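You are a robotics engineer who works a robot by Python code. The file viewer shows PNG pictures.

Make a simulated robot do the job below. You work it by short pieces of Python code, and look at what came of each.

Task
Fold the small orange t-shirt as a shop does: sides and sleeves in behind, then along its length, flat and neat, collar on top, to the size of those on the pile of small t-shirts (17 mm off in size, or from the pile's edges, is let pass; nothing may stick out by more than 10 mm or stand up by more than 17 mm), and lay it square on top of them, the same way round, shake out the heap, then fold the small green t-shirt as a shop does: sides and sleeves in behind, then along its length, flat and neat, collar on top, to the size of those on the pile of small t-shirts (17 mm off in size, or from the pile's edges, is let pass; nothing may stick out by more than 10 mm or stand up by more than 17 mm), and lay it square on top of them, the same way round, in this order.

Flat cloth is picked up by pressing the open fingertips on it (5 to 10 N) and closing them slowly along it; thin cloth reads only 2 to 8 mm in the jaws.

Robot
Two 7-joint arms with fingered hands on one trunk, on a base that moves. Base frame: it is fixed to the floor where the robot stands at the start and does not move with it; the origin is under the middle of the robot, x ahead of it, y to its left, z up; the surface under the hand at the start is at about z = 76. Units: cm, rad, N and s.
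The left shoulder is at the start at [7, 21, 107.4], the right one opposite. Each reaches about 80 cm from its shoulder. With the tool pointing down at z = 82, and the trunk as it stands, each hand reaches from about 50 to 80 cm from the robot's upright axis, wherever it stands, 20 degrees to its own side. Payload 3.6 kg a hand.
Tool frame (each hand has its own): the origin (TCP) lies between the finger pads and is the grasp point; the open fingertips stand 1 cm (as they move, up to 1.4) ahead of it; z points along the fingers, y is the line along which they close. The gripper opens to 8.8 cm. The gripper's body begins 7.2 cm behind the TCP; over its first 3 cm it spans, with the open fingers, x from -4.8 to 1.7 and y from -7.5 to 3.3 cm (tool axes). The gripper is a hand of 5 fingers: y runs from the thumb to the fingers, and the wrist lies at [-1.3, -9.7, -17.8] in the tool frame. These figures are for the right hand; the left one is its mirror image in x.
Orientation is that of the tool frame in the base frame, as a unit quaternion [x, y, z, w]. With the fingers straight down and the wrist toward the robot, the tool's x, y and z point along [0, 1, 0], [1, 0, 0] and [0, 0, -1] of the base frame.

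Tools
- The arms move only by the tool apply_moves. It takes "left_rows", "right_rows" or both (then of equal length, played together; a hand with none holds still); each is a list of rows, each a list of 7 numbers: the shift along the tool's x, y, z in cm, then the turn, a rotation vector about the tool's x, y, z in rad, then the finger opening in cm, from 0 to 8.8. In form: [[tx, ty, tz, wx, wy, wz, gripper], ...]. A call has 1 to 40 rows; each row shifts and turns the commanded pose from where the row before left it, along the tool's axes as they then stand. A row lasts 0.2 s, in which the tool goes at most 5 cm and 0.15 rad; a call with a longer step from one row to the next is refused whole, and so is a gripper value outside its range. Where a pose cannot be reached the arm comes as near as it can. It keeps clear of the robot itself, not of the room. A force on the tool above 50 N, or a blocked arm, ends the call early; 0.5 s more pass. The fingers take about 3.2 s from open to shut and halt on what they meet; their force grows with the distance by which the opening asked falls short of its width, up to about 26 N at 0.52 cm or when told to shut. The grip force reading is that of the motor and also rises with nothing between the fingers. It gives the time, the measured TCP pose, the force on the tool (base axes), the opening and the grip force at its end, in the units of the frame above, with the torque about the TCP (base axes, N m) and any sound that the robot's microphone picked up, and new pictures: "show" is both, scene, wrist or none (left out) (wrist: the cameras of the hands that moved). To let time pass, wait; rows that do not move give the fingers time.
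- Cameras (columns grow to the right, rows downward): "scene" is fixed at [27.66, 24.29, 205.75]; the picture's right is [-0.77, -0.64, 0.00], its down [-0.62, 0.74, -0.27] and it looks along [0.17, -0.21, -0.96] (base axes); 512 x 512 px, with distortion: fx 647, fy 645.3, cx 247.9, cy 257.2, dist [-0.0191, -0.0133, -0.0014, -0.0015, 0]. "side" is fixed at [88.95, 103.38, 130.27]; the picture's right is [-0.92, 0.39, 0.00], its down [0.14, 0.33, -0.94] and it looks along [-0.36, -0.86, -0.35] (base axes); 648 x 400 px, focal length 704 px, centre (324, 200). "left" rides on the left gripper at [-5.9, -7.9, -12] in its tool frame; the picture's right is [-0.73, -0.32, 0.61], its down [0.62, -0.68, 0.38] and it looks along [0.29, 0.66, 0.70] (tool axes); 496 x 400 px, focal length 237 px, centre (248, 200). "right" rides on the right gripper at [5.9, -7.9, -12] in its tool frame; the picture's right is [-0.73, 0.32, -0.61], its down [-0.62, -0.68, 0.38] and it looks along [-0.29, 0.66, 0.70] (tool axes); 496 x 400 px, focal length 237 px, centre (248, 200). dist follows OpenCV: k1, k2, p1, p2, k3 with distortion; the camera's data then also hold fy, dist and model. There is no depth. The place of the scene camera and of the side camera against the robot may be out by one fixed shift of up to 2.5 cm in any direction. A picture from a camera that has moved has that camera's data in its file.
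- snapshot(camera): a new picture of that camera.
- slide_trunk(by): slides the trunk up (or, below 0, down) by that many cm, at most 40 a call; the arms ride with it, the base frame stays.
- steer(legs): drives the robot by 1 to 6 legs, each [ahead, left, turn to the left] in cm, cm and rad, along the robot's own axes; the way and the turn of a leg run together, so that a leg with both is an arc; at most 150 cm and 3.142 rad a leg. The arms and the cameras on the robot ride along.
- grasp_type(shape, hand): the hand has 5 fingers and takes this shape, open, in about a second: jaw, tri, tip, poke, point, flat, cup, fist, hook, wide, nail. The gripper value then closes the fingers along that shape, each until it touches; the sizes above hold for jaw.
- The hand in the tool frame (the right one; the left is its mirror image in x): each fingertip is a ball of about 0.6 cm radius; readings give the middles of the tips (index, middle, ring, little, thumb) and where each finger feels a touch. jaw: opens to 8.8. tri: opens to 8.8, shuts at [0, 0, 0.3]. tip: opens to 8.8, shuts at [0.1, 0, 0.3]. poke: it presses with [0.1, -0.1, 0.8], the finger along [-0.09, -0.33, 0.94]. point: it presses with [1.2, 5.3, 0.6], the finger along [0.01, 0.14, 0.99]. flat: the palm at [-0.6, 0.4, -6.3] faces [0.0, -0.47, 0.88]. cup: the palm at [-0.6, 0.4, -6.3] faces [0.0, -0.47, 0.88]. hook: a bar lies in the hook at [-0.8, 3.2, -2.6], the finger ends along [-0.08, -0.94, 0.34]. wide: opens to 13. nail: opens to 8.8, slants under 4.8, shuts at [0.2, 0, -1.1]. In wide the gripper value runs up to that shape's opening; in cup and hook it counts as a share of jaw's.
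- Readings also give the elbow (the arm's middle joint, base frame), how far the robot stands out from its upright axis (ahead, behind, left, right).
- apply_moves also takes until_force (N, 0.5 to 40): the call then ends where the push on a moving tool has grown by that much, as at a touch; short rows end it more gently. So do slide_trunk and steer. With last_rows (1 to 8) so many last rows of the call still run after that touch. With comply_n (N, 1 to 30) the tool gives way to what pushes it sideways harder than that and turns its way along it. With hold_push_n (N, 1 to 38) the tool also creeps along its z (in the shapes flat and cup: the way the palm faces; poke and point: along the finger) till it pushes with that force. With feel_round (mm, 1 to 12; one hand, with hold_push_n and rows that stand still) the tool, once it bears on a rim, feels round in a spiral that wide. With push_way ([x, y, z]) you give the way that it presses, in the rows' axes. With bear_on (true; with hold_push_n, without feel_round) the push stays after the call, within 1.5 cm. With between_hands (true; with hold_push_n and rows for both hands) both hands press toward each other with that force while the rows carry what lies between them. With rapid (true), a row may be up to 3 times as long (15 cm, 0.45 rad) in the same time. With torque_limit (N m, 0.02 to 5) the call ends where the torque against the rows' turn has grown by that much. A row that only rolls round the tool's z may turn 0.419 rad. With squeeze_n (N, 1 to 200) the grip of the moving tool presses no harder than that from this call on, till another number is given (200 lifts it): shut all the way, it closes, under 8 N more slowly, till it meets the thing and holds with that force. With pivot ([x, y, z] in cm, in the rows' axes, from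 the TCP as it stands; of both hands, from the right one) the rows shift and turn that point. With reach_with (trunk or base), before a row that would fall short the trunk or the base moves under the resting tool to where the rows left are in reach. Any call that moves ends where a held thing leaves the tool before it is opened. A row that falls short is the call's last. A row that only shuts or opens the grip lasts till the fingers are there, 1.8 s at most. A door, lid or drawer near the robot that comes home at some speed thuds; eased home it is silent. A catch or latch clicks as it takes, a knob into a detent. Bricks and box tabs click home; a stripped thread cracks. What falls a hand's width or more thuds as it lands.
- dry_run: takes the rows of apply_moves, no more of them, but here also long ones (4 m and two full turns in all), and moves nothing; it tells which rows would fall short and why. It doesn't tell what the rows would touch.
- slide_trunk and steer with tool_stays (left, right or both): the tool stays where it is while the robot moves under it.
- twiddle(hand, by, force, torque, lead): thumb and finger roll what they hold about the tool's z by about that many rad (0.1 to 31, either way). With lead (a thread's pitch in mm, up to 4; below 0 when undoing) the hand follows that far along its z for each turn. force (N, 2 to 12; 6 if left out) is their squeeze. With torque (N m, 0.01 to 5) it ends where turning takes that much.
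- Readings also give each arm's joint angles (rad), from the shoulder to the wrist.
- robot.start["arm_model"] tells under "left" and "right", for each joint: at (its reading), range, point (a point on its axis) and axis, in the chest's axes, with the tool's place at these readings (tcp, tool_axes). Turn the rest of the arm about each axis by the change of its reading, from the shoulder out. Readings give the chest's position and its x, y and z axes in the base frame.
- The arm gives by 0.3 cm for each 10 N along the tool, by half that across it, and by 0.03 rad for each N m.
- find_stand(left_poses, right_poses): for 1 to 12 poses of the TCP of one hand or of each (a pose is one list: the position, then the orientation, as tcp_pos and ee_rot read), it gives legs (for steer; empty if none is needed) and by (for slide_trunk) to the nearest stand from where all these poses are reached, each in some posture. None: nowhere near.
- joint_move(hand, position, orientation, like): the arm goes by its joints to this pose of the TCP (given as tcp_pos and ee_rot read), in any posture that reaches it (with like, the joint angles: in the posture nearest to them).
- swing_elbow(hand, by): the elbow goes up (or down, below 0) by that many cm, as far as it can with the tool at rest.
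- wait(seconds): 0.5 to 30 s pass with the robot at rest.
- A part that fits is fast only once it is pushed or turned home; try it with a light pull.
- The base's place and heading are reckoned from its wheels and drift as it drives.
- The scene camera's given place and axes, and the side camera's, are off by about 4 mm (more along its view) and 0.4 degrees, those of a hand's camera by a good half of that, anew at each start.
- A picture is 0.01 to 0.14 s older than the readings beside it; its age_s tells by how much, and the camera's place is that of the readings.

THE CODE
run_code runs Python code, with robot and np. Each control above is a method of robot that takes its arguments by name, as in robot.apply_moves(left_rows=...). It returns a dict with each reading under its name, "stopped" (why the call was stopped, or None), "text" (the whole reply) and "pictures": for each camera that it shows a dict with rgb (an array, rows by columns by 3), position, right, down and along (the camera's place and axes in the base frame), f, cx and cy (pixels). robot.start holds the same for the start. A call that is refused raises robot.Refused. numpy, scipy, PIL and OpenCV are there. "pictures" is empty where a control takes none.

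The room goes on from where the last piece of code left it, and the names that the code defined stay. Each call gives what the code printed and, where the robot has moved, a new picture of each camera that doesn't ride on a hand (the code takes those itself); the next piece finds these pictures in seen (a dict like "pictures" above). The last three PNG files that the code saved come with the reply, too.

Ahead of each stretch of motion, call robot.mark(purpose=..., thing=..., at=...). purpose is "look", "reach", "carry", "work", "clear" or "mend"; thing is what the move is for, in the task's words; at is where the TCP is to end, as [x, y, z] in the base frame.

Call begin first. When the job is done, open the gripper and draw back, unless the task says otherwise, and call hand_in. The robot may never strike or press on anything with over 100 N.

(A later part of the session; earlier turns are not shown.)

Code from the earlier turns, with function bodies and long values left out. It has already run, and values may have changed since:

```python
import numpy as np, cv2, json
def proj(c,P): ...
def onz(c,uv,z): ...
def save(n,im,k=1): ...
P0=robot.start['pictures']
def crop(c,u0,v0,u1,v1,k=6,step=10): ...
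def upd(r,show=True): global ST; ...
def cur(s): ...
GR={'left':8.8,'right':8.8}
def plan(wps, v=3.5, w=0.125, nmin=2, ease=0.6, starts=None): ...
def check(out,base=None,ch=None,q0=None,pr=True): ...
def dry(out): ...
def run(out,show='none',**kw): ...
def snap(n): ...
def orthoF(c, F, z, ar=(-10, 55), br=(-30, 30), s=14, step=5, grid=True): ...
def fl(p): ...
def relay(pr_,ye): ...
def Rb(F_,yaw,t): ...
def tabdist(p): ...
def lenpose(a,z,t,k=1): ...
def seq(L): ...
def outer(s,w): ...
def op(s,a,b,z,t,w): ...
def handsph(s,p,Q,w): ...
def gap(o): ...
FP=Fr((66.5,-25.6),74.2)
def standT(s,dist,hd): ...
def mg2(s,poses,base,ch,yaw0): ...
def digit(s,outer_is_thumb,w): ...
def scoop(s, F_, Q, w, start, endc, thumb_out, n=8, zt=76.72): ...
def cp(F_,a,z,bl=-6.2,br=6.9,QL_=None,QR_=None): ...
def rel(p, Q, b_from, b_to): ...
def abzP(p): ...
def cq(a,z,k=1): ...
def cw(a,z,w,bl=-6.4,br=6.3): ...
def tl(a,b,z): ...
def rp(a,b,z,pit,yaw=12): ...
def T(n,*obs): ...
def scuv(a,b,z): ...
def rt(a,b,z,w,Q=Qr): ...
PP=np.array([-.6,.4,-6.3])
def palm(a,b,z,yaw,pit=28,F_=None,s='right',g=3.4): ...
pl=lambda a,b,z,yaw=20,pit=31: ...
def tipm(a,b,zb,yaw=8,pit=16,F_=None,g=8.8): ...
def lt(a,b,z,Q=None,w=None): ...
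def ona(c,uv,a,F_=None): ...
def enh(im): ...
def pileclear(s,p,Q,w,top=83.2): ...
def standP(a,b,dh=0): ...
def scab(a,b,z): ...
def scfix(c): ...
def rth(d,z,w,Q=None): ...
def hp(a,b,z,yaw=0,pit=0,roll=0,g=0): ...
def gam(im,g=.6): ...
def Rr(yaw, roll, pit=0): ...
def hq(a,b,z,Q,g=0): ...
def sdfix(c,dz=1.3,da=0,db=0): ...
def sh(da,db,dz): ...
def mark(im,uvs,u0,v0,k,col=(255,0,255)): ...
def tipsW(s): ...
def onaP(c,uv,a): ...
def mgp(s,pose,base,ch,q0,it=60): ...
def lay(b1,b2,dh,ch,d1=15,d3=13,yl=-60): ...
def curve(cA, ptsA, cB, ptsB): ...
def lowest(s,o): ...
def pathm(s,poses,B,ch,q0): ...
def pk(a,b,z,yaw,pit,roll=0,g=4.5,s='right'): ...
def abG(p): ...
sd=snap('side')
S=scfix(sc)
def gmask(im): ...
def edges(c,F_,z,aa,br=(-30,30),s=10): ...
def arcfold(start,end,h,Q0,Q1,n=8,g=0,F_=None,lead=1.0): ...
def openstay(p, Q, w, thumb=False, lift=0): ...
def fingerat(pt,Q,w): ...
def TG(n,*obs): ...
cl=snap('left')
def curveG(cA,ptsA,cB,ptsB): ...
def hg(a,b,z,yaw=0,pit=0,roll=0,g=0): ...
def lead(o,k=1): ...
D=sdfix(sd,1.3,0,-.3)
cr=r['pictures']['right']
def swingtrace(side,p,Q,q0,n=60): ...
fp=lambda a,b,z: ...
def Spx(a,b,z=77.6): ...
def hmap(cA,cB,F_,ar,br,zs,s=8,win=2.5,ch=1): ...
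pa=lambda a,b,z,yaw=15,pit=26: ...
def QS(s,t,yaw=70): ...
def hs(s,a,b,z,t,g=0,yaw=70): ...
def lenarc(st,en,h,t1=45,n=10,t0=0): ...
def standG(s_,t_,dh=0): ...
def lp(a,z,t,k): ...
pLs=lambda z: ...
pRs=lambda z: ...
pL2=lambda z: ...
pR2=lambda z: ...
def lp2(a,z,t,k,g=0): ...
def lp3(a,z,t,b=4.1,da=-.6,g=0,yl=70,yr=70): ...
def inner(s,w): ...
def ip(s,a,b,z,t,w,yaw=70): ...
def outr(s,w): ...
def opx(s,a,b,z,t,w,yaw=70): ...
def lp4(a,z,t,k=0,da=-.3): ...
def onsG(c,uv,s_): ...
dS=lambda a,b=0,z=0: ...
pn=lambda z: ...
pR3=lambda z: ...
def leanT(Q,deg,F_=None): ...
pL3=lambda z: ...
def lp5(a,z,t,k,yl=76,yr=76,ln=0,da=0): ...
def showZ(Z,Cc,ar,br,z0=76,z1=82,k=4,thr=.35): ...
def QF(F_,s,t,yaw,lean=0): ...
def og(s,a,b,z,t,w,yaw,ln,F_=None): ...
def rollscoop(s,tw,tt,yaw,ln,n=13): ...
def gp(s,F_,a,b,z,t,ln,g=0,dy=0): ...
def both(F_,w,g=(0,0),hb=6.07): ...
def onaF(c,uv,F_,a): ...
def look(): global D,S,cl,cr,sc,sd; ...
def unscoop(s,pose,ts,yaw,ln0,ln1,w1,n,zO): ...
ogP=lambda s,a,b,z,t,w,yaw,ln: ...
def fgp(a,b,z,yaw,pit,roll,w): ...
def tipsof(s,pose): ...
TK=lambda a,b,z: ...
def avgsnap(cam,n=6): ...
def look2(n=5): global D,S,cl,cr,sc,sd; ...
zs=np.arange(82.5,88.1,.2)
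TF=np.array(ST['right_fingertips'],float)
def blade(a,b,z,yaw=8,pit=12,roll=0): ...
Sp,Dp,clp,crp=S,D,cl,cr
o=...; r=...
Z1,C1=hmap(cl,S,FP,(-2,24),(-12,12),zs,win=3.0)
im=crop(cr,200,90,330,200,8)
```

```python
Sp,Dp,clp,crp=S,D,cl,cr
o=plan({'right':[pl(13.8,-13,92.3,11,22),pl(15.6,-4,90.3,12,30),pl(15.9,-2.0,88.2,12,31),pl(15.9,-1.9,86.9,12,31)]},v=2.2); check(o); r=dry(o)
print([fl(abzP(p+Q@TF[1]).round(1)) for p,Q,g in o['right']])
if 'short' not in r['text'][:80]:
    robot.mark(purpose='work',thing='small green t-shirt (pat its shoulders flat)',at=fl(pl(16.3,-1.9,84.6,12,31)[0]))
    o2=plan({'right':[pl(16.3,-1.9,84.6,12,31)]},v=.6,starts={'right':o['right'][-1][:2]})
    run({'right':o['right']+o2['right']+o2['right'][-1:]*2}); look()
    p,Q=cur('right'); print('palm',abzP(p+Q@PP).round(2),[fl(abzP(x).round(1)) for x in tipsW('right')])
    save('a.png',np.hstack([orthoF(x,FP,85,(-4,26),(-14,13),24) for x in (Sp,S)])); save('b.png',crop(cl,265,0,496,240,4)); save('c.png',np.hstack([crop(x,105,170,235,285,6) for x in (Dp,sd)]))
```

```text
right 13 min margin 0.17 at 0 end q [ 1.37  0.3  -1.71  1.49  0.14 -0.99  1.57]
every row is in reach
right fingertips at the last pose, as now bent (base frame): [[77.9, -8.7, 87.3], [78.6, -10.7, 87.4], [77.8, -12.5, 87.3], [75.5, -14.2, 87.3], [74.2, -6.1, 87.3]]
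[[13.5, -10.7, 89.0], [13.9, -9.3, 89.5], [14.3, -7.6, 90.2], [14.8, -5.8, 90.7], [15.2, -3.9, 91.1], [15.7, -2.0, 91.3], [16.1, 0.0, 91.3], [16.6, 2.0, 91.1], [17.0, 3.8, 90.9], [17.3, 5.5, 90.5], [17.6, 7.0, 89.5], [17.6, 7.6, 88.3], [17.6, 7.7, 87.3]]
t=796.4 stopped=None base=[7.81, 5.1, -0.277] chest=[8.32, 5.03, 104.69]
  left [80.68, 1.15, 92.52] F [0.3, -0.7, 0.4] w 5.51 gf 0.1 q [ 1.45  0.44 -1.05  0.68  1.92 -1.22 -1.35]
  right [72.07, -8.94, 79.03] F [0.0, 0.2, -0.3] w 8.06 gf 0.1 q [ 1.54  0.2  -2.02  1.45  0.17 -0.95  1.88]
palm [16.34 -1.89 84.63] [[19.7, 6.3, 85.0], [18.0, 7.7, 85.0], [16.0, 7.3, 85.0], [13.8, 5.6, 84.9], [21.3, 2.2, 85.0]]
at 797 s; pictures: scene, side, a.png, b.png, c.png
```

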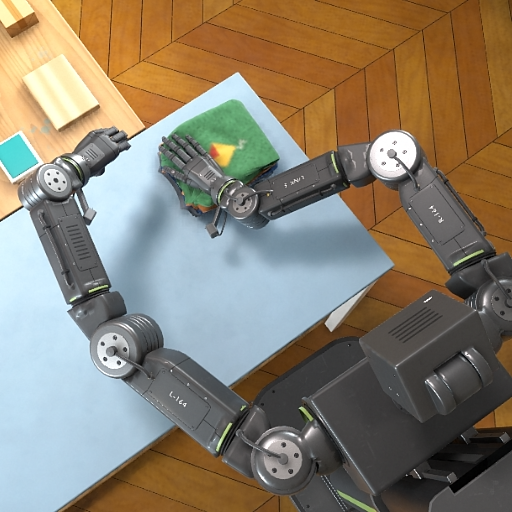

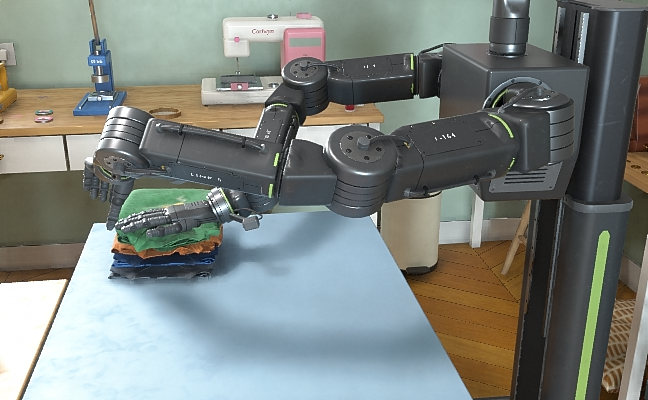

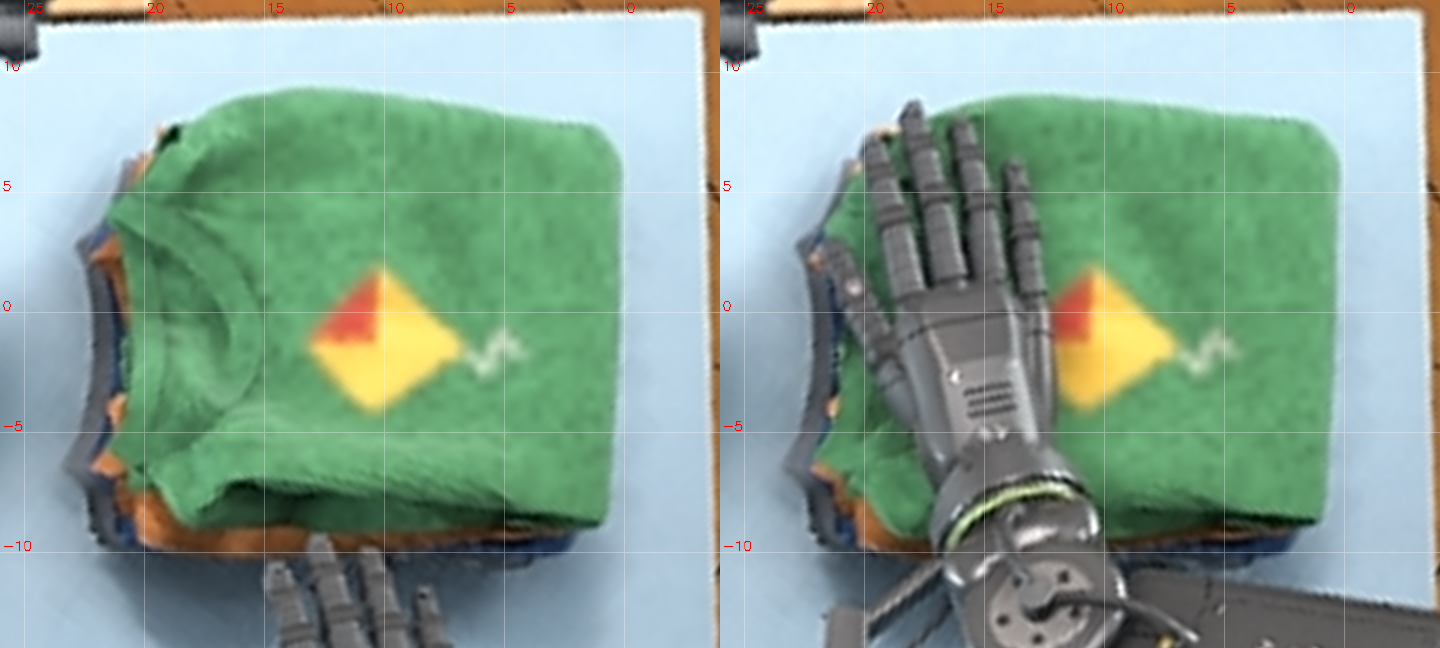

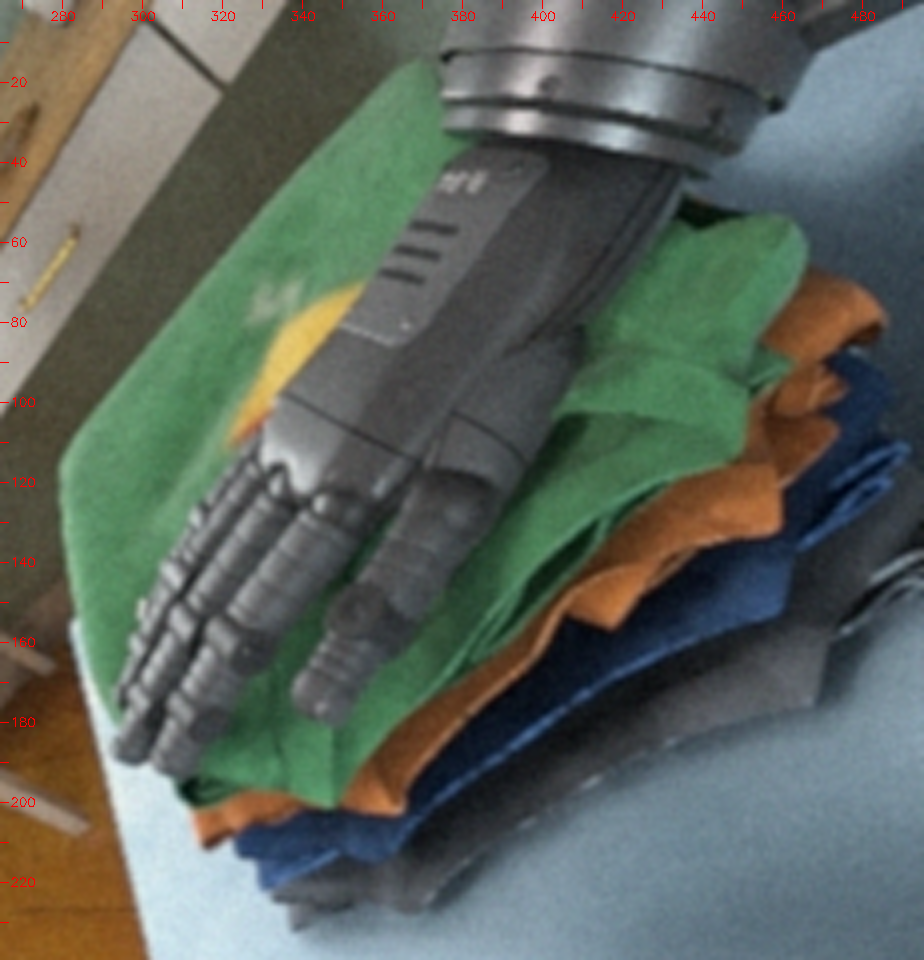

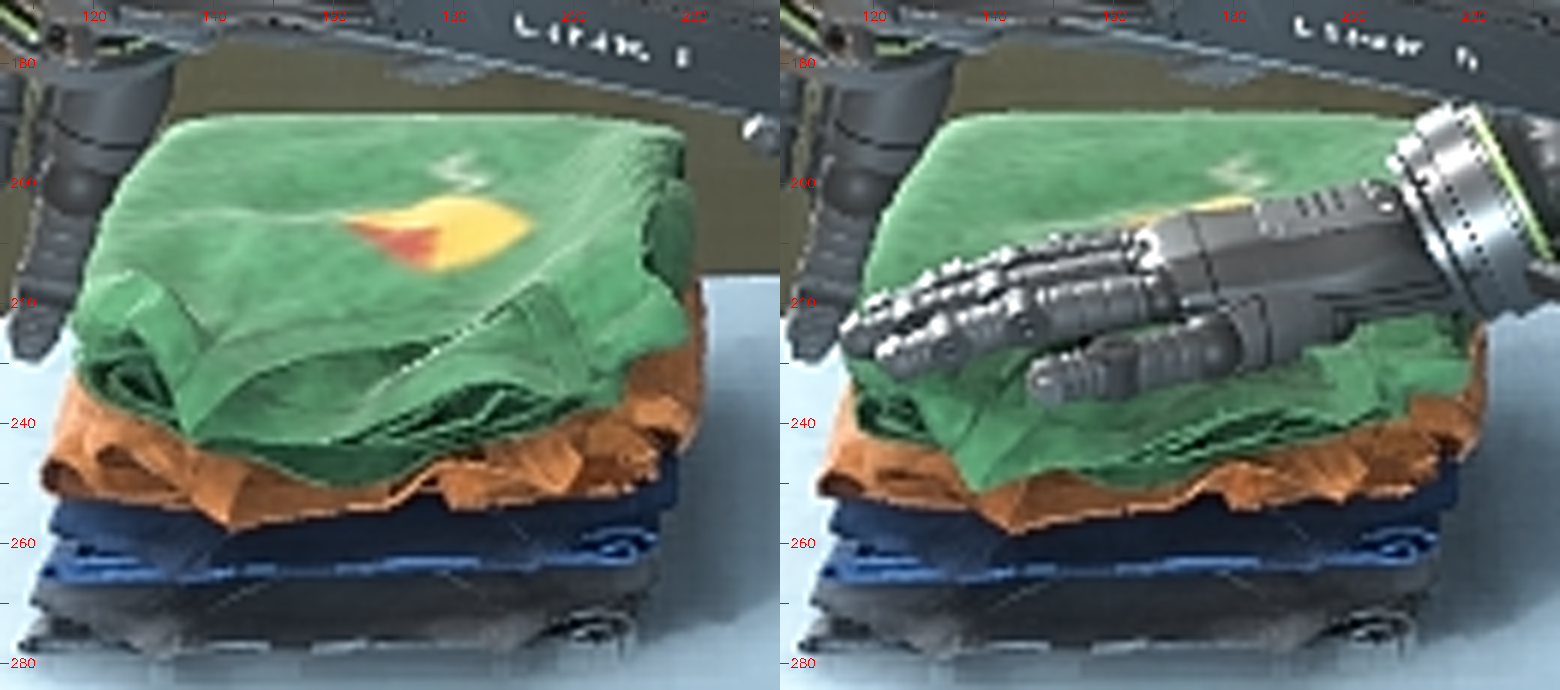

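```python
o=plan({'right':[pl(16.3,-1.9,84.4,12,29.3)]},v=.3); o['right']+=o['right'][-1:]*2
run(o)
robot.mark(purpose='clear',thing='small green t-shirt',at=fl(pl(8,-21,97,16,10)[0]))
o=plan({'right':[pl(16.3,-2.0,87.3,12,30),pl(15.6,-4.5,91,12,27),pl(11,-14,95,14,17),pl(8,-20,97,16,10)]},v=2.4); check(o); r=dry(o)
if 'short' not in r['text'][:80]:
    run(o); look2()
    save('a.png',np.hstack([orthoF(x,FP,85,(-4,26),(-14,13),24) for x in (Sp,S)])); save('b.png',np.hstack([crop(cl,265,0,496,240,4),crop(cr,150,100,400,340,4)])); save('c.png',np.hstack([crop(x,105,170,235,285,6) for x in (Dp,sd)]))
```

```text
t=798.1 stopped=None base=[7.81, 5.1, -0.277] chest=[8.31, 5.03, 104.69]
  left [80.68, 1.15, 92.52] F [0.5, -0.9, 0.0] w 5.51 gf 0.1 q [ 1.45  0.44 -1.05  0.68  1.92 -1.22 -1.35]
  right [71.92, -9.0, 78.76] F [-0.2, 0.6, 0.6] w 8.06 gf 0.1 q [ 1.54  0.2  -2.02  1.45  0.21 -0.93  1.86]
right 14 min margin 0.18 at 13 end q [ 2.06  0.64 -2.    2.34  0.89 -1.14  1.66]
every row is in reach
right fingertips at the last pose, as now bent (base frame): [[57.7, -10.7, 94.2], [58.6, -12.6, 94.0], [57.9, -14.5, 94.1], [55.9, -16.3, 94.9], [54.2, -8.3, 95.5]]
t=801.5 stopped=None base=[7.81, 5.1, -0.277] chest=[8.25, 4.99, 104.64]
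  left [80.65, 1.1, 92.53] F [0.4, -0.8, 0.3] w 5.51 gf 0.2 q [ 1.45  0.43 -1.05  0.67  1.92 -1.22 -1.35]
  right [50.11, -11.86, 90.77] F [0.1, 0.2, 0.0] w 8.06 gf 0.1 q [ 2.02  0.64 -1.95  2.34  0.89 -1.18  1.63]
at 802 s; pictures: scene, side, a.png, b.png, c.png
```

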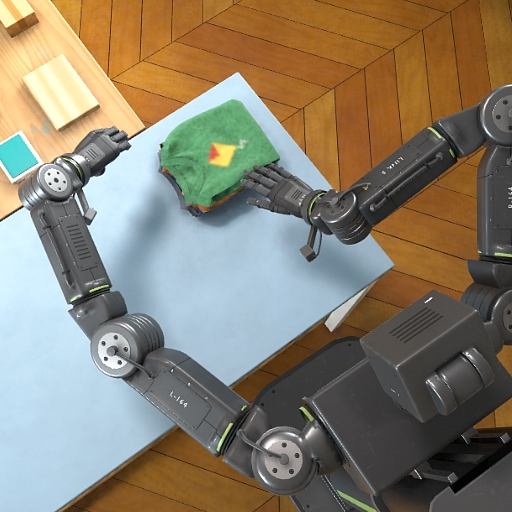

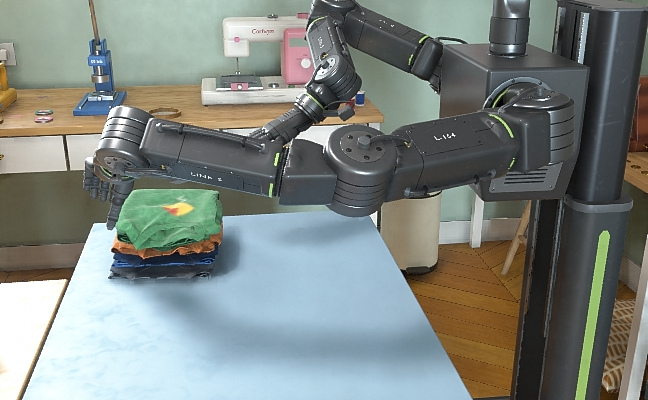

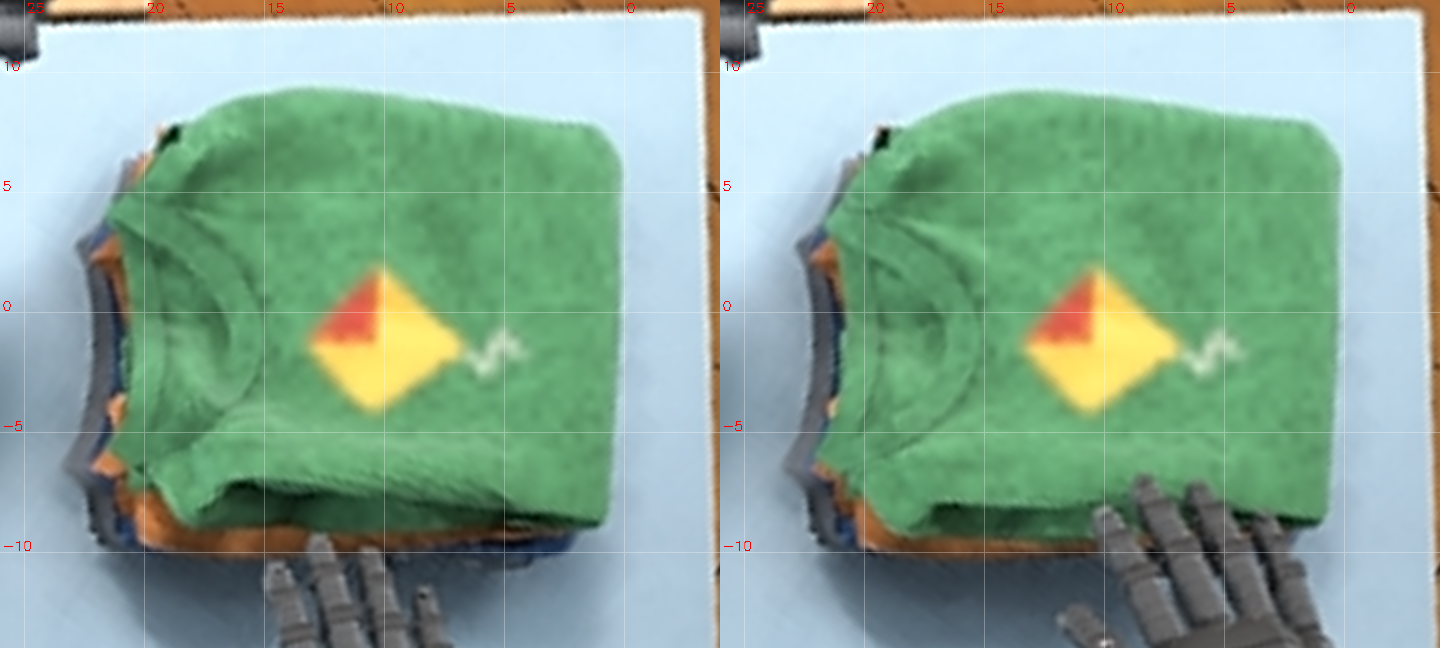

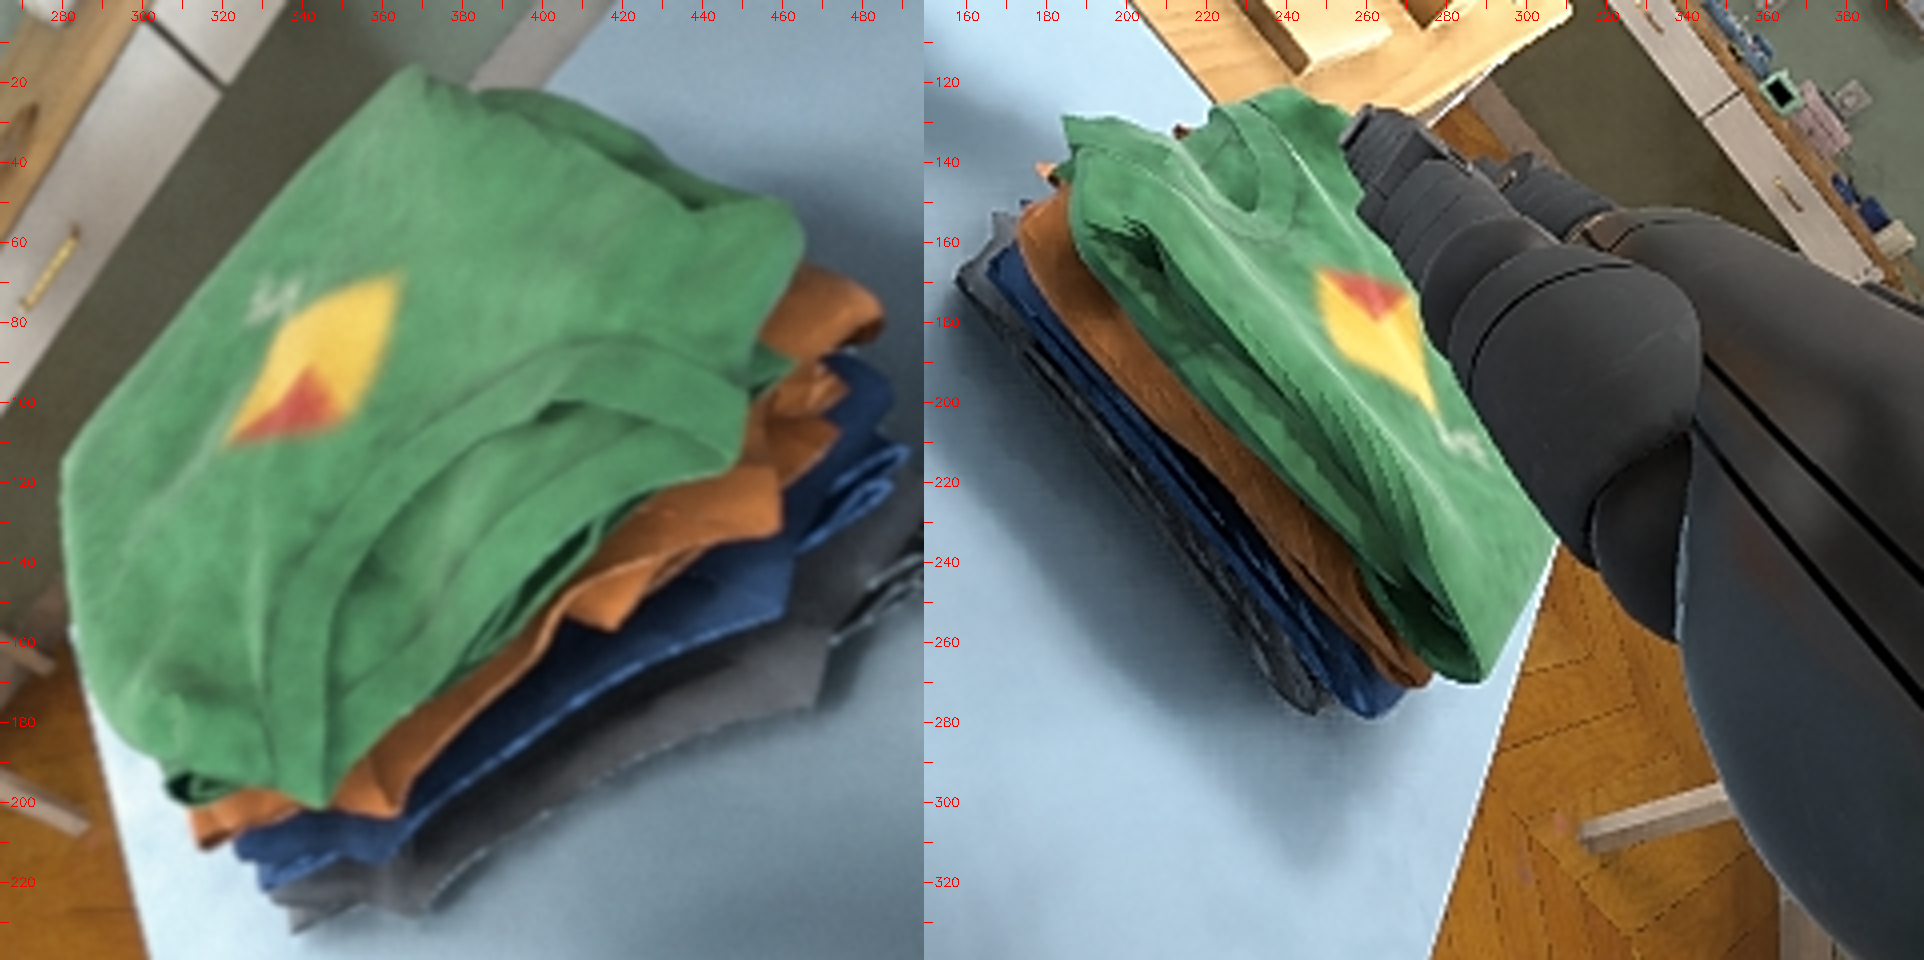

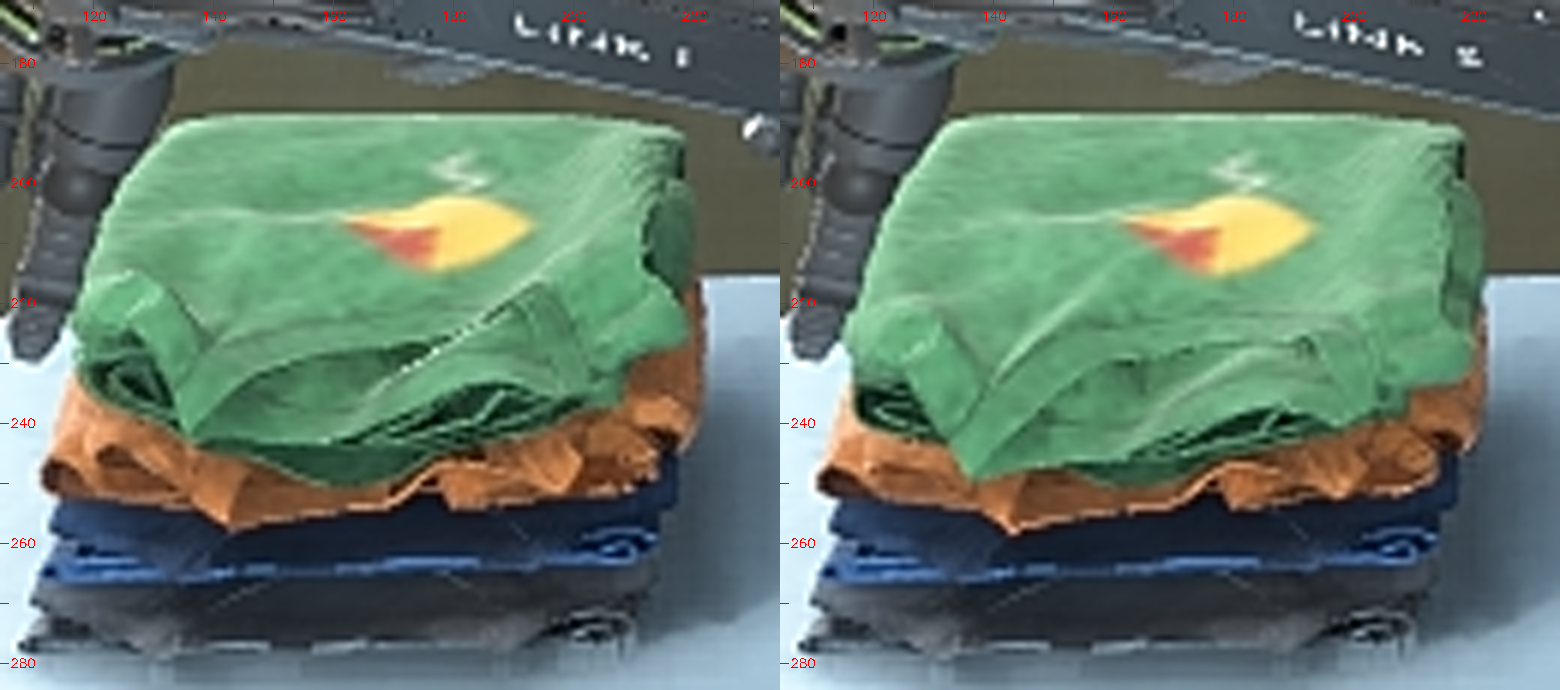

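```python
def hsvmask(im,kind):
    f=im.astype(float); r_,g_,b_=f[...,0],f[...,1],f[...,2]
    if kind=='g': return (g_>r_*1.15)&(g_>b_*1.08)
    if kind=='o': return (r_>g_*1.3)&(g_>b_*1.15)
# silhouettes of the green seen from the scene camera, per height guess
for z in (84.3,84.8):
    im=orthoF(S,FP,z,(-4,26),(-14,13),20,grid=False); m=hsvmask(im,'g')
    print('z',z,'far',[(a,round(13-np.where(m[:,int((26-a)*20)])[0].min()/20,2)) for a in (2,6,10,12,14,16,18)])
    print('   near',[(a,round(13-(np.where(m[:,int((26-a)*20)])[0].max()+1)/20,2)) for a in (1.5,11,12,14,16,18)])
    print('   ends',[(b,round(26-(np.where(m[int((13-b)*20)])[0].max()+1)/20,2),round(26-np.where(m[int((13-b)*20)])[0].min()/20,2)) for b in (-6,-3,0,3.5,5)])
# far silhouette from the left camera
for z in (84.3,84.8,85.3):
    im=orthoF(cl,FP,z,(-4,26),(-14,13),20,grid=False); m=hsvmask(im,'g')
    print('cl z',z,'far',[(a,round(13-np.where(m[:,int((26-a)*20)])[0].min()/20,2)) for a in (6,10,12,14,16)],'near',[(a,round(13-(np.where(m[:,int((26-a)*20)])[0].max()+1)/20,2)) for a in (6,8,10,12,14,16,18)])
for z in (83.5,84,84.5):
    im=orthoF(cr,FP,z,(-4,26),(-14,13),20,grid=False); m=hsvmask(im,'g')
    print('cr z',z,'near',[(a,round(13-(np.where(m[:,int((26-a)*20)])[0].max()+1)/20,2)) for a in (2,6,8,10,12,14,16,18)])
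print(abzP(np.array(cl['position'])).round(1),abzP(np.array(cr['position'])).round(1),abzP(np.array(S['position'])).round(1),abzP(np.array(D['position'])).round(1))
Z1,C1=hmap(cl,S,FP,(-2,24),(-12,12),zs,win=3.0); Z3,C3=hmap(cl,cr,FP,(-2,24),(-12,12),zs,win=3.0)
save('a.png',np.hstack([showZ(Z1,C1,(-2,24),(-12,12),83,88,4,.3),showZ(Z3,C3,(-2,24),(-12,12),83,88,4,.3)]))
save('b.png',crop(sd,103,175,233,285,9))
```

```text
z 84.3 far [(2, np.float64(8.35)), (6, np.float64(8.85)), (10, np.float64(9.35)), (12, np.float64(9.55)), (14, np.float64(9.5)), (16, np.float64(9.05)), (18, np.float64(8.1))]
   near [(1.5, np.float64(-8.7)), (11, np.float64(-9.25)), (12, np.float64(-9.35)), (14, np.float64(-9.15)), (16, np.float64(-9.0)), (18, np.float64(-9.05))]
   ends [(-6, np.float64(0.3), np.float64(21.55)), (-3, np.float64(0.15), np.float64(21.05)), (0, np.float64(0.0), np.float64(20.8)), (3.5, np.float64(0.0), np.float64(21.4)), (5, np.float64(0.0), np.float64(21.0))]
z 84.8 far [(2, np.float64(8.05)), (6, np.float64(8.6)), (10, np.float64(9.1)), (12, np.float64(9.3)), (14, np.float64(9.25)), (16, np.float64(8.8)), (18, np.float64(7.9))]
   near [(1.5, np.float64(-8.85)), (11, np.float64(-9.45)), (12, np.float64(-9.5)), (14, np.float64(-9.35)), (16, np.float64(-9.2)), (18, np.float64(-9.25))]
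   ends [(-6, np.float64(0.45), np.float64(22.0)), (-3, np.float64(0.3), np.float64(21.05)), (0, np.float64(0.15), np.float64(20.9)), (3.5, np.float64(0.15), np.float64(21.5)), (5, np.float64(0.15), np.float64(20.9))]
cl z 84.3 far [(6, np.float64(9.9)), (10, np.float64(10.1)), (12, np.float64(10.0)), (14, np.float64(9.65)), (16, np.float64(9.05))] near [(6, np.float64(-8.6)), (8, np.float64(-8.95)), (10, np.float64(-9.05)), (12, np.float64(-9.0)), (14, np.float64(-8.8)), (16, np.float64(-8.7)), (18, np.float64(-8.85))]
cl z 84.8 far [(6, np.float64(9.5)), (10, np.float64(9.55)), (12, np.float64(9.6)), (14, np.float64(9.35)), (16, np.float64(8.9))] near [(6, np.float64(-8.3)), (8, np.float64(-8.65)), (10, np.float64(-8.85)), (12, np.float64(-8.85)), (14, np.float64(-8.75)), (16, np.float64(-8.55)), (18, np.float64(-8.6))]
cl z 85.3 far [(6, np.float64(8.95)), (10, np.float64(9.1)), (12, np.float64(9.25)), (14, np.float64(9.05)), (16, np.float64(8.65))] near [(6, np.float64(-8.2)), (8, np.float64(-8.3)), (10, np.float64(-8.65)), (12, np.float64(-8.7)), (14, np.float64(-8.65)), (16, np.float64(-8.45)), (18, np.float64(-8.45))]
cr z 83.5 near [(2, np.float64(-9.35)), (6, np.float64(-8.65)), (8, np.float64(-8.9)), (10, np.float64(-9.2)), (12, np.float64(-9.55)), (14, np.float64(-9.65)), (16, np.float64(-9.55)), (18, np.float64(-9.3))]
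cr z 84 near [(2, np.float64(-9.9)), (6, np.float64(-9.35)), (8, np.float64(-9.55)), (10, np.float64(-9.8)), (12, np.float64(-10.15)), (14, np.float64(-10.25)), (16, np.float64(-10.15)), (18, np.float64(-9.75))]
cr z 84.5 near [(2, np.float64(-10.5)), (6, np.float64(-9.95)), (8, np.float64(-10.1)), (10, np.float64(-10.35)), (12, np.float64(-10.75)), (14, np.float64(-10.85)), (16, np.float64(-10.7)), (18, np.float64(-10.25))]
[ 38.2  -4.1 100.1] [ 11.8 -30.7 101.3] [ 37.3 -50.5 205.8] [130.2 -13.2 131.4]
at 802 s; pictures: a.png, b.png
```

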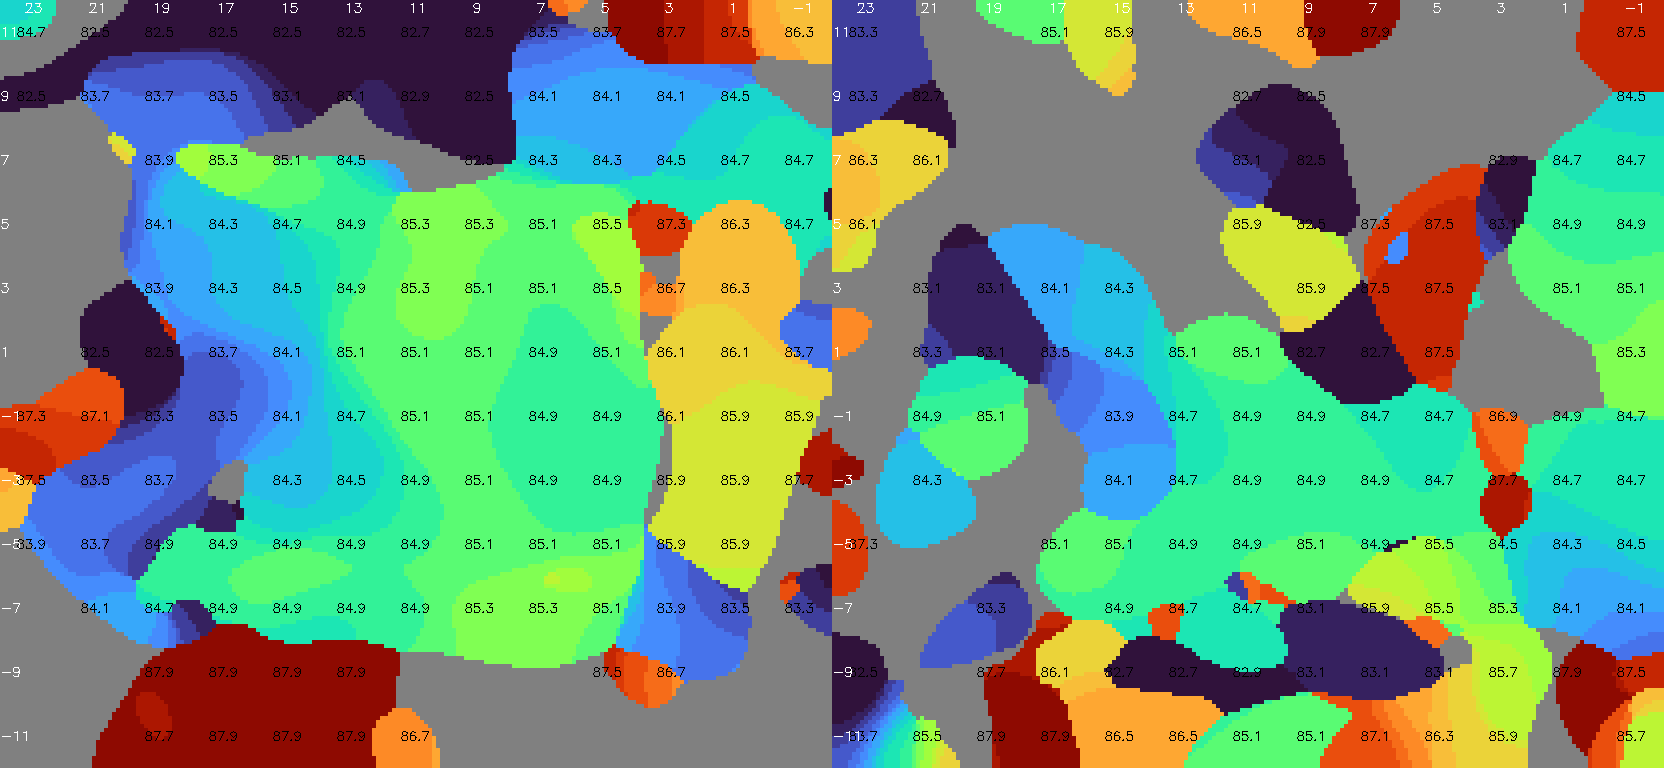

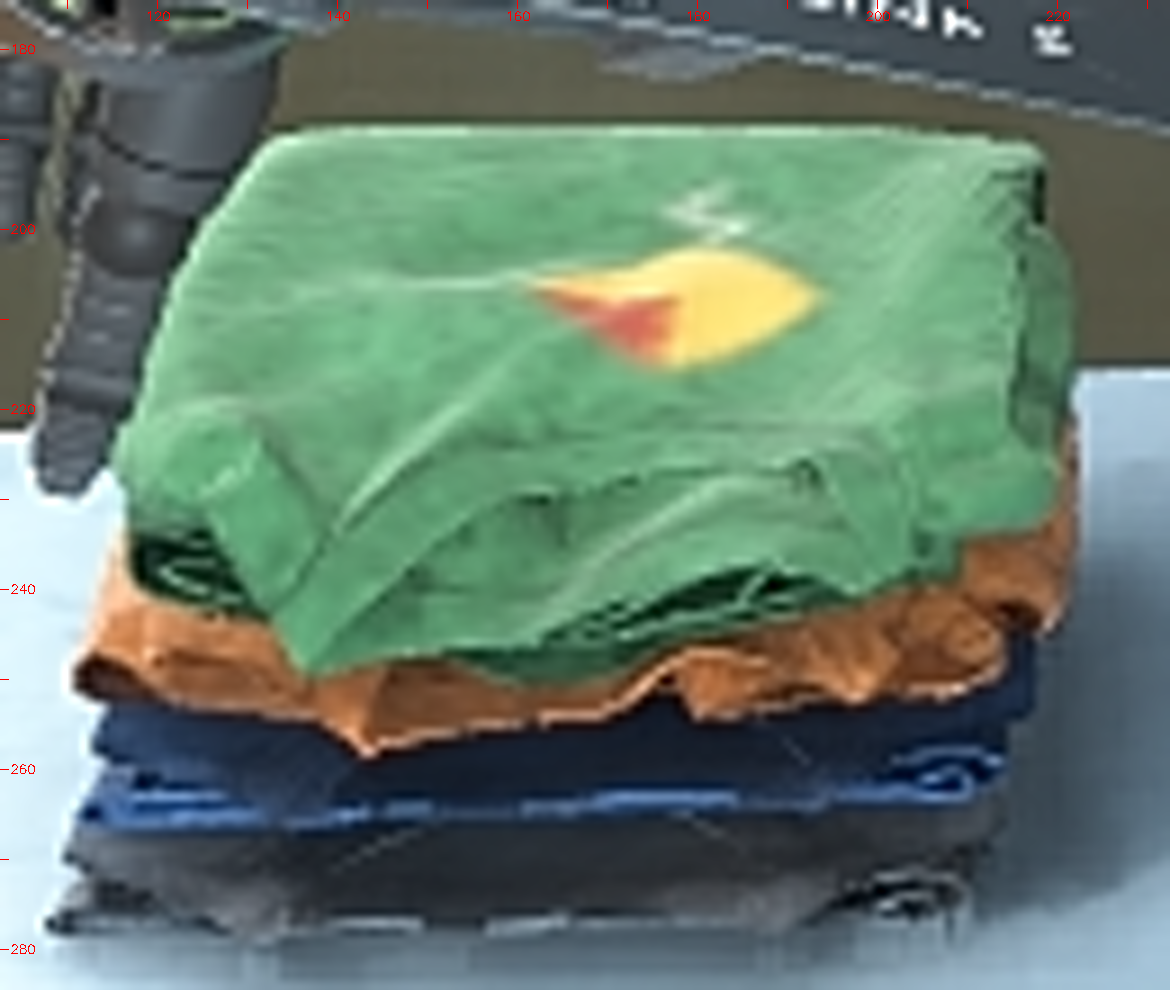

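```python
S0=scfix(P0['scene'])
im0=orthoF(S0,FP,79.5,(-4,26),(-13,13),28); im1=orthoF(S,FP,84.7,(-4,26),(-13,13),28)
save('a.png',np.hstack([im0,im1]))
im=orthoF(S0,FP,79.5,(-4,26),(-14,13),20,grid=False).astype(float)
m=(im[...,2]>im[...,0]*1.6)&(im.sum(2)<330)&(im[...,2]>55)
from scipy import ndimage as ndi
m=ndi.binary_fill_holes(ndi.binary_closing(m,iterations=3)); lab,n_=ndi.label(m); m=lab==lab[int(13*20),int(22*20)]
for a in (2,5,8,11,14,17,19):
    w_=np.where(m[:,int((26-a)*20)])[0]; print(a,round(13-w_.min()/20,2),round(13-(w_.max()+1)/20,2),round((w_.max()+1-w_.min())/20,2))
for b in (-6,-3,0,3,5,7):
    w_=np.where(m[int((13-b)*20)])[0]; print('b',b,round(26-(w_.max()+1)/20,2),round(26-w_.min()/20,2))
for n,uv,a in [('dark far',(107.5,277),20.5),('dark near',(212.5,270),19.5),('blue far',(111,266),20.5),('blue near',(217.3,251),18),('orange far',(110.5,250),19.5),('orange near',(222.3,232),15),('green far',(115.3,224),14.5),('green near',(221.5,210),11)]:
    print(n,onaF(D,uv,FP,a).round(2))
```

```text
2 13.0 -14.0 27.0
5 13.0 -14.0 27.0
8 13.0 -14.0 27.0
11 13.0 -14.0 27.0
14 13.0 -14.0 27.0
17 13.0 -14.0 27.0
19 13.0 -14.0 27.0
b -6 -4.0 26.0
b -3 -4.0 26.0
b 0 -4.0 26.0
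b 3 -4.0 26.0
b 5 -4.0 26.0
b 7 -4.0 26.0
dark far [20.5   9.83 77.36]
dark near [19.5  -7.59 77.11]
blue far [20.5   9.04 79.36]
blue near [18.   -8.53 79.96]
orange far [19.5   9.02 81.84]
orange near [15.   -9.47 82.2 ]
green far [14.5   8.71 84.46]
green near [11.   -9.42 84.8 ]
at 802 s; pictures: a.png
```

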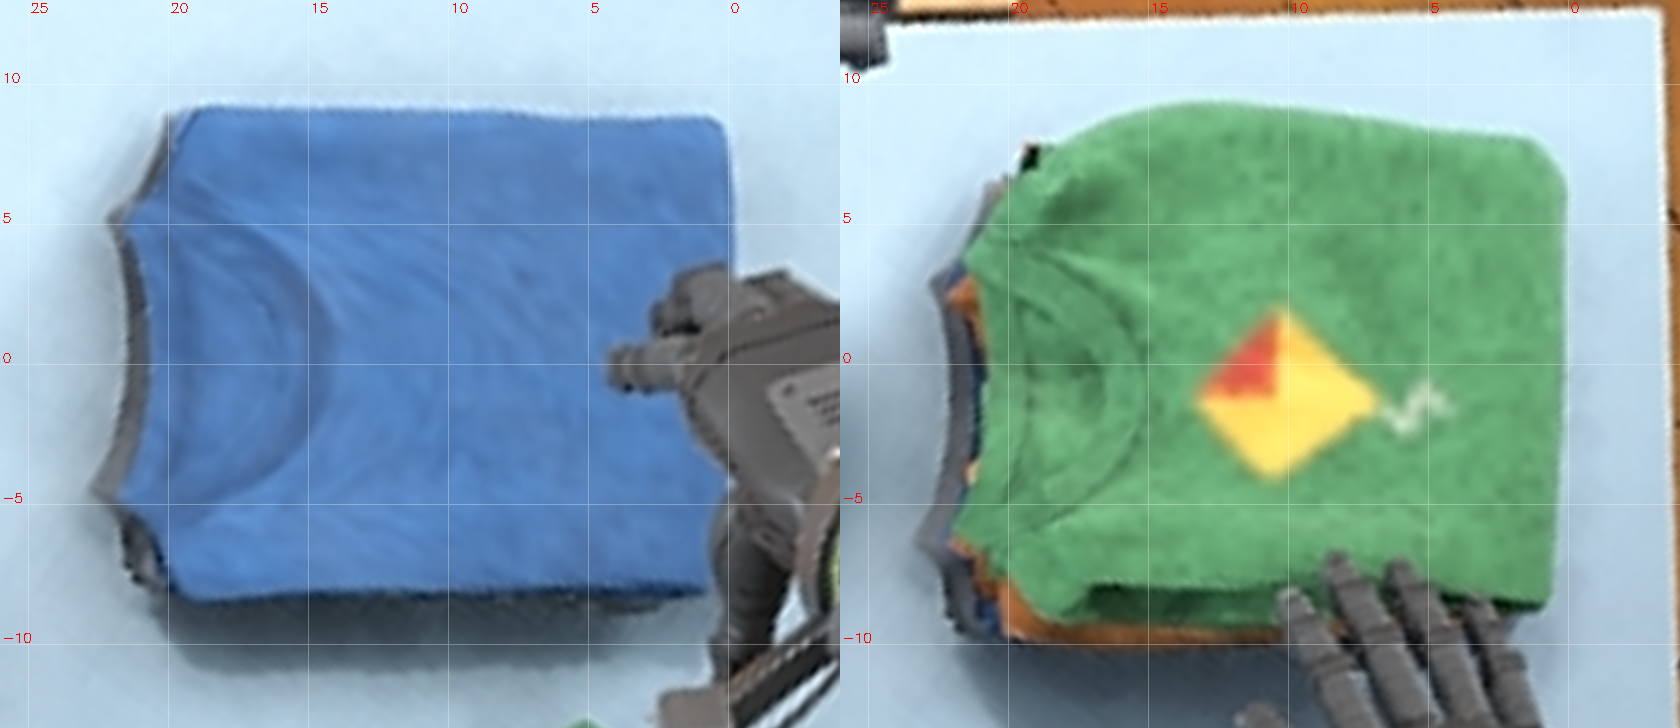

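```python
Sp,Dp,clp,crp=S,D,cl,cr
robot.mark(purpose='work',thing='small orange and green t-shirts (square up the near side on the pile)',at=fl(TK(15.4,-8.45,81.3)[0]))
r=robot.grasp_type(shape='jaw',hand='right'); upd(r); GR['right']=8.8
TK=lambda a,b,z: fgp(a,b,z,8,15,5,7.5)
o=plan({'right':[fgp(13.5,-13,87,11,13,4,8),TK(15.3,-12,83),TK(15.4,-11,81.3)]},v=2.3); check(o); r=dry(o)
print([round(pileclear('right',*x,top=86),1) for x in o['right']], round(lowest('right',o),1))
if 'short' not in r['text'][:80]:
    run(o); print([fl(abzP(x).round(2)) for x in tipsW('right')]); c1=snap('side')
    o=plan({'right':[TK(15.4,-8.45,81.3)]},v=.45); o['right']+=o['right'][-1:]; run(o,until_force=4); look()
    print([fl(abzP(x).round(2)) for x in tipsW('right')])
    save('a.png',np.hstack([orthoF(x,FP,84,(-4,26),(-14,13),24) for x in (Sp,S)])); save('b.png',np.hstack([crop(cl,265,0,496,240,4),crop(cr,150,60,400,300,4)])); save('c.png',np.hstack([crop(x,105,170,255,285,6) for x in (c1,sd)]))
```

```text
t=802.4 stopped=None base=[7.81, 5.1, -0.277] chest=[8.26, 4.99, 104.64]
  left [80.66, 1.11, 92.52] F [0.6, -0.7, 0.3] w 5.51 gf 0.0 q [ 1.45  0.43 -1.05  0.67  1.92 -1.22 -1.35]
  right [50.13, -11.87, 90.78] F [0.1, 0.2, -0.2] w 8.4 gf 0.0 q [ 2.02  0.64 -1.95  2.34  0.89 -1.18  1.63]
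right 8 min margin 0.19 at 0 end q [ 1.76  0.32 -2.1   2.07  0.51 -1.21  2.04]
every row is in reach
right fingertips at the last pose, as now bent (base frame): [[60.9, -6.4, 81.7], [60.9, -7.8, 81.5], [60.9, -9.3, 81.8], [59.8, -10.6, 83.2], [51.9, -4.8, 79.2]]
[np.float64(6.0), np.float64(5.1), np.float64(4.1), np.float64(3.1), np.float64(2.4), np.float64(1.6), np.float64(1.0), np.float64(0.5)] 78.5
t=804.7 stopped=None base=[7.81, 5.1, -0.277] chest=[8.28, 5.03, 104.78]
  left [80.66, 1.14, 92.53] F [0.3, -0.3, 0.2] w 5.51 gf 0.1 q [ 1.45  0.43 -1.05  0.68  1.92 -1.22 -1.35]
  right [55.88, -6.23, 80.53] F [-0.6, 0.5, 0.3] w 7.41 gf 0.1 q [ 1.71  0.35 -2.03  2.08  0.5  -1.25  1.98]
[[16.83, -11.39, 81.35], [15.46, -11.05, 81.27], [14.09, -10.82, 81.46], [12.56, -11.23, 82.59], [15.24, -19.7, 79.19]]
t=806.8 stopped=None base=[7.81, 5.1, -0.277] chest=[8.29, 5.02, 104.78]
  left [80.67, 1.14, 92.52] F [0.5, -0.3, 0.5] w 5.51 gf 0.0 q [ 1.45  0.43 -1.05  0.68  1.92 -1.22 -1.35]
  right [58.44, -7.02, 80.56] F [-0.5, 0.7, 0.0] w 7.41 gf 0.2 q [ 1.7   0.35 -2.02  1.99  0.52 -1.18  1.92]
[[16.78, -8.72, 81.39], [15.41, -8.38, 81.33], [14.04, -8.25, 81.45], [12.52, -8.56, 82.67], [15.16, -17.01, 79.2]]
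at 807 s; pictures: scene, side, a.png, b.png, c.png
```

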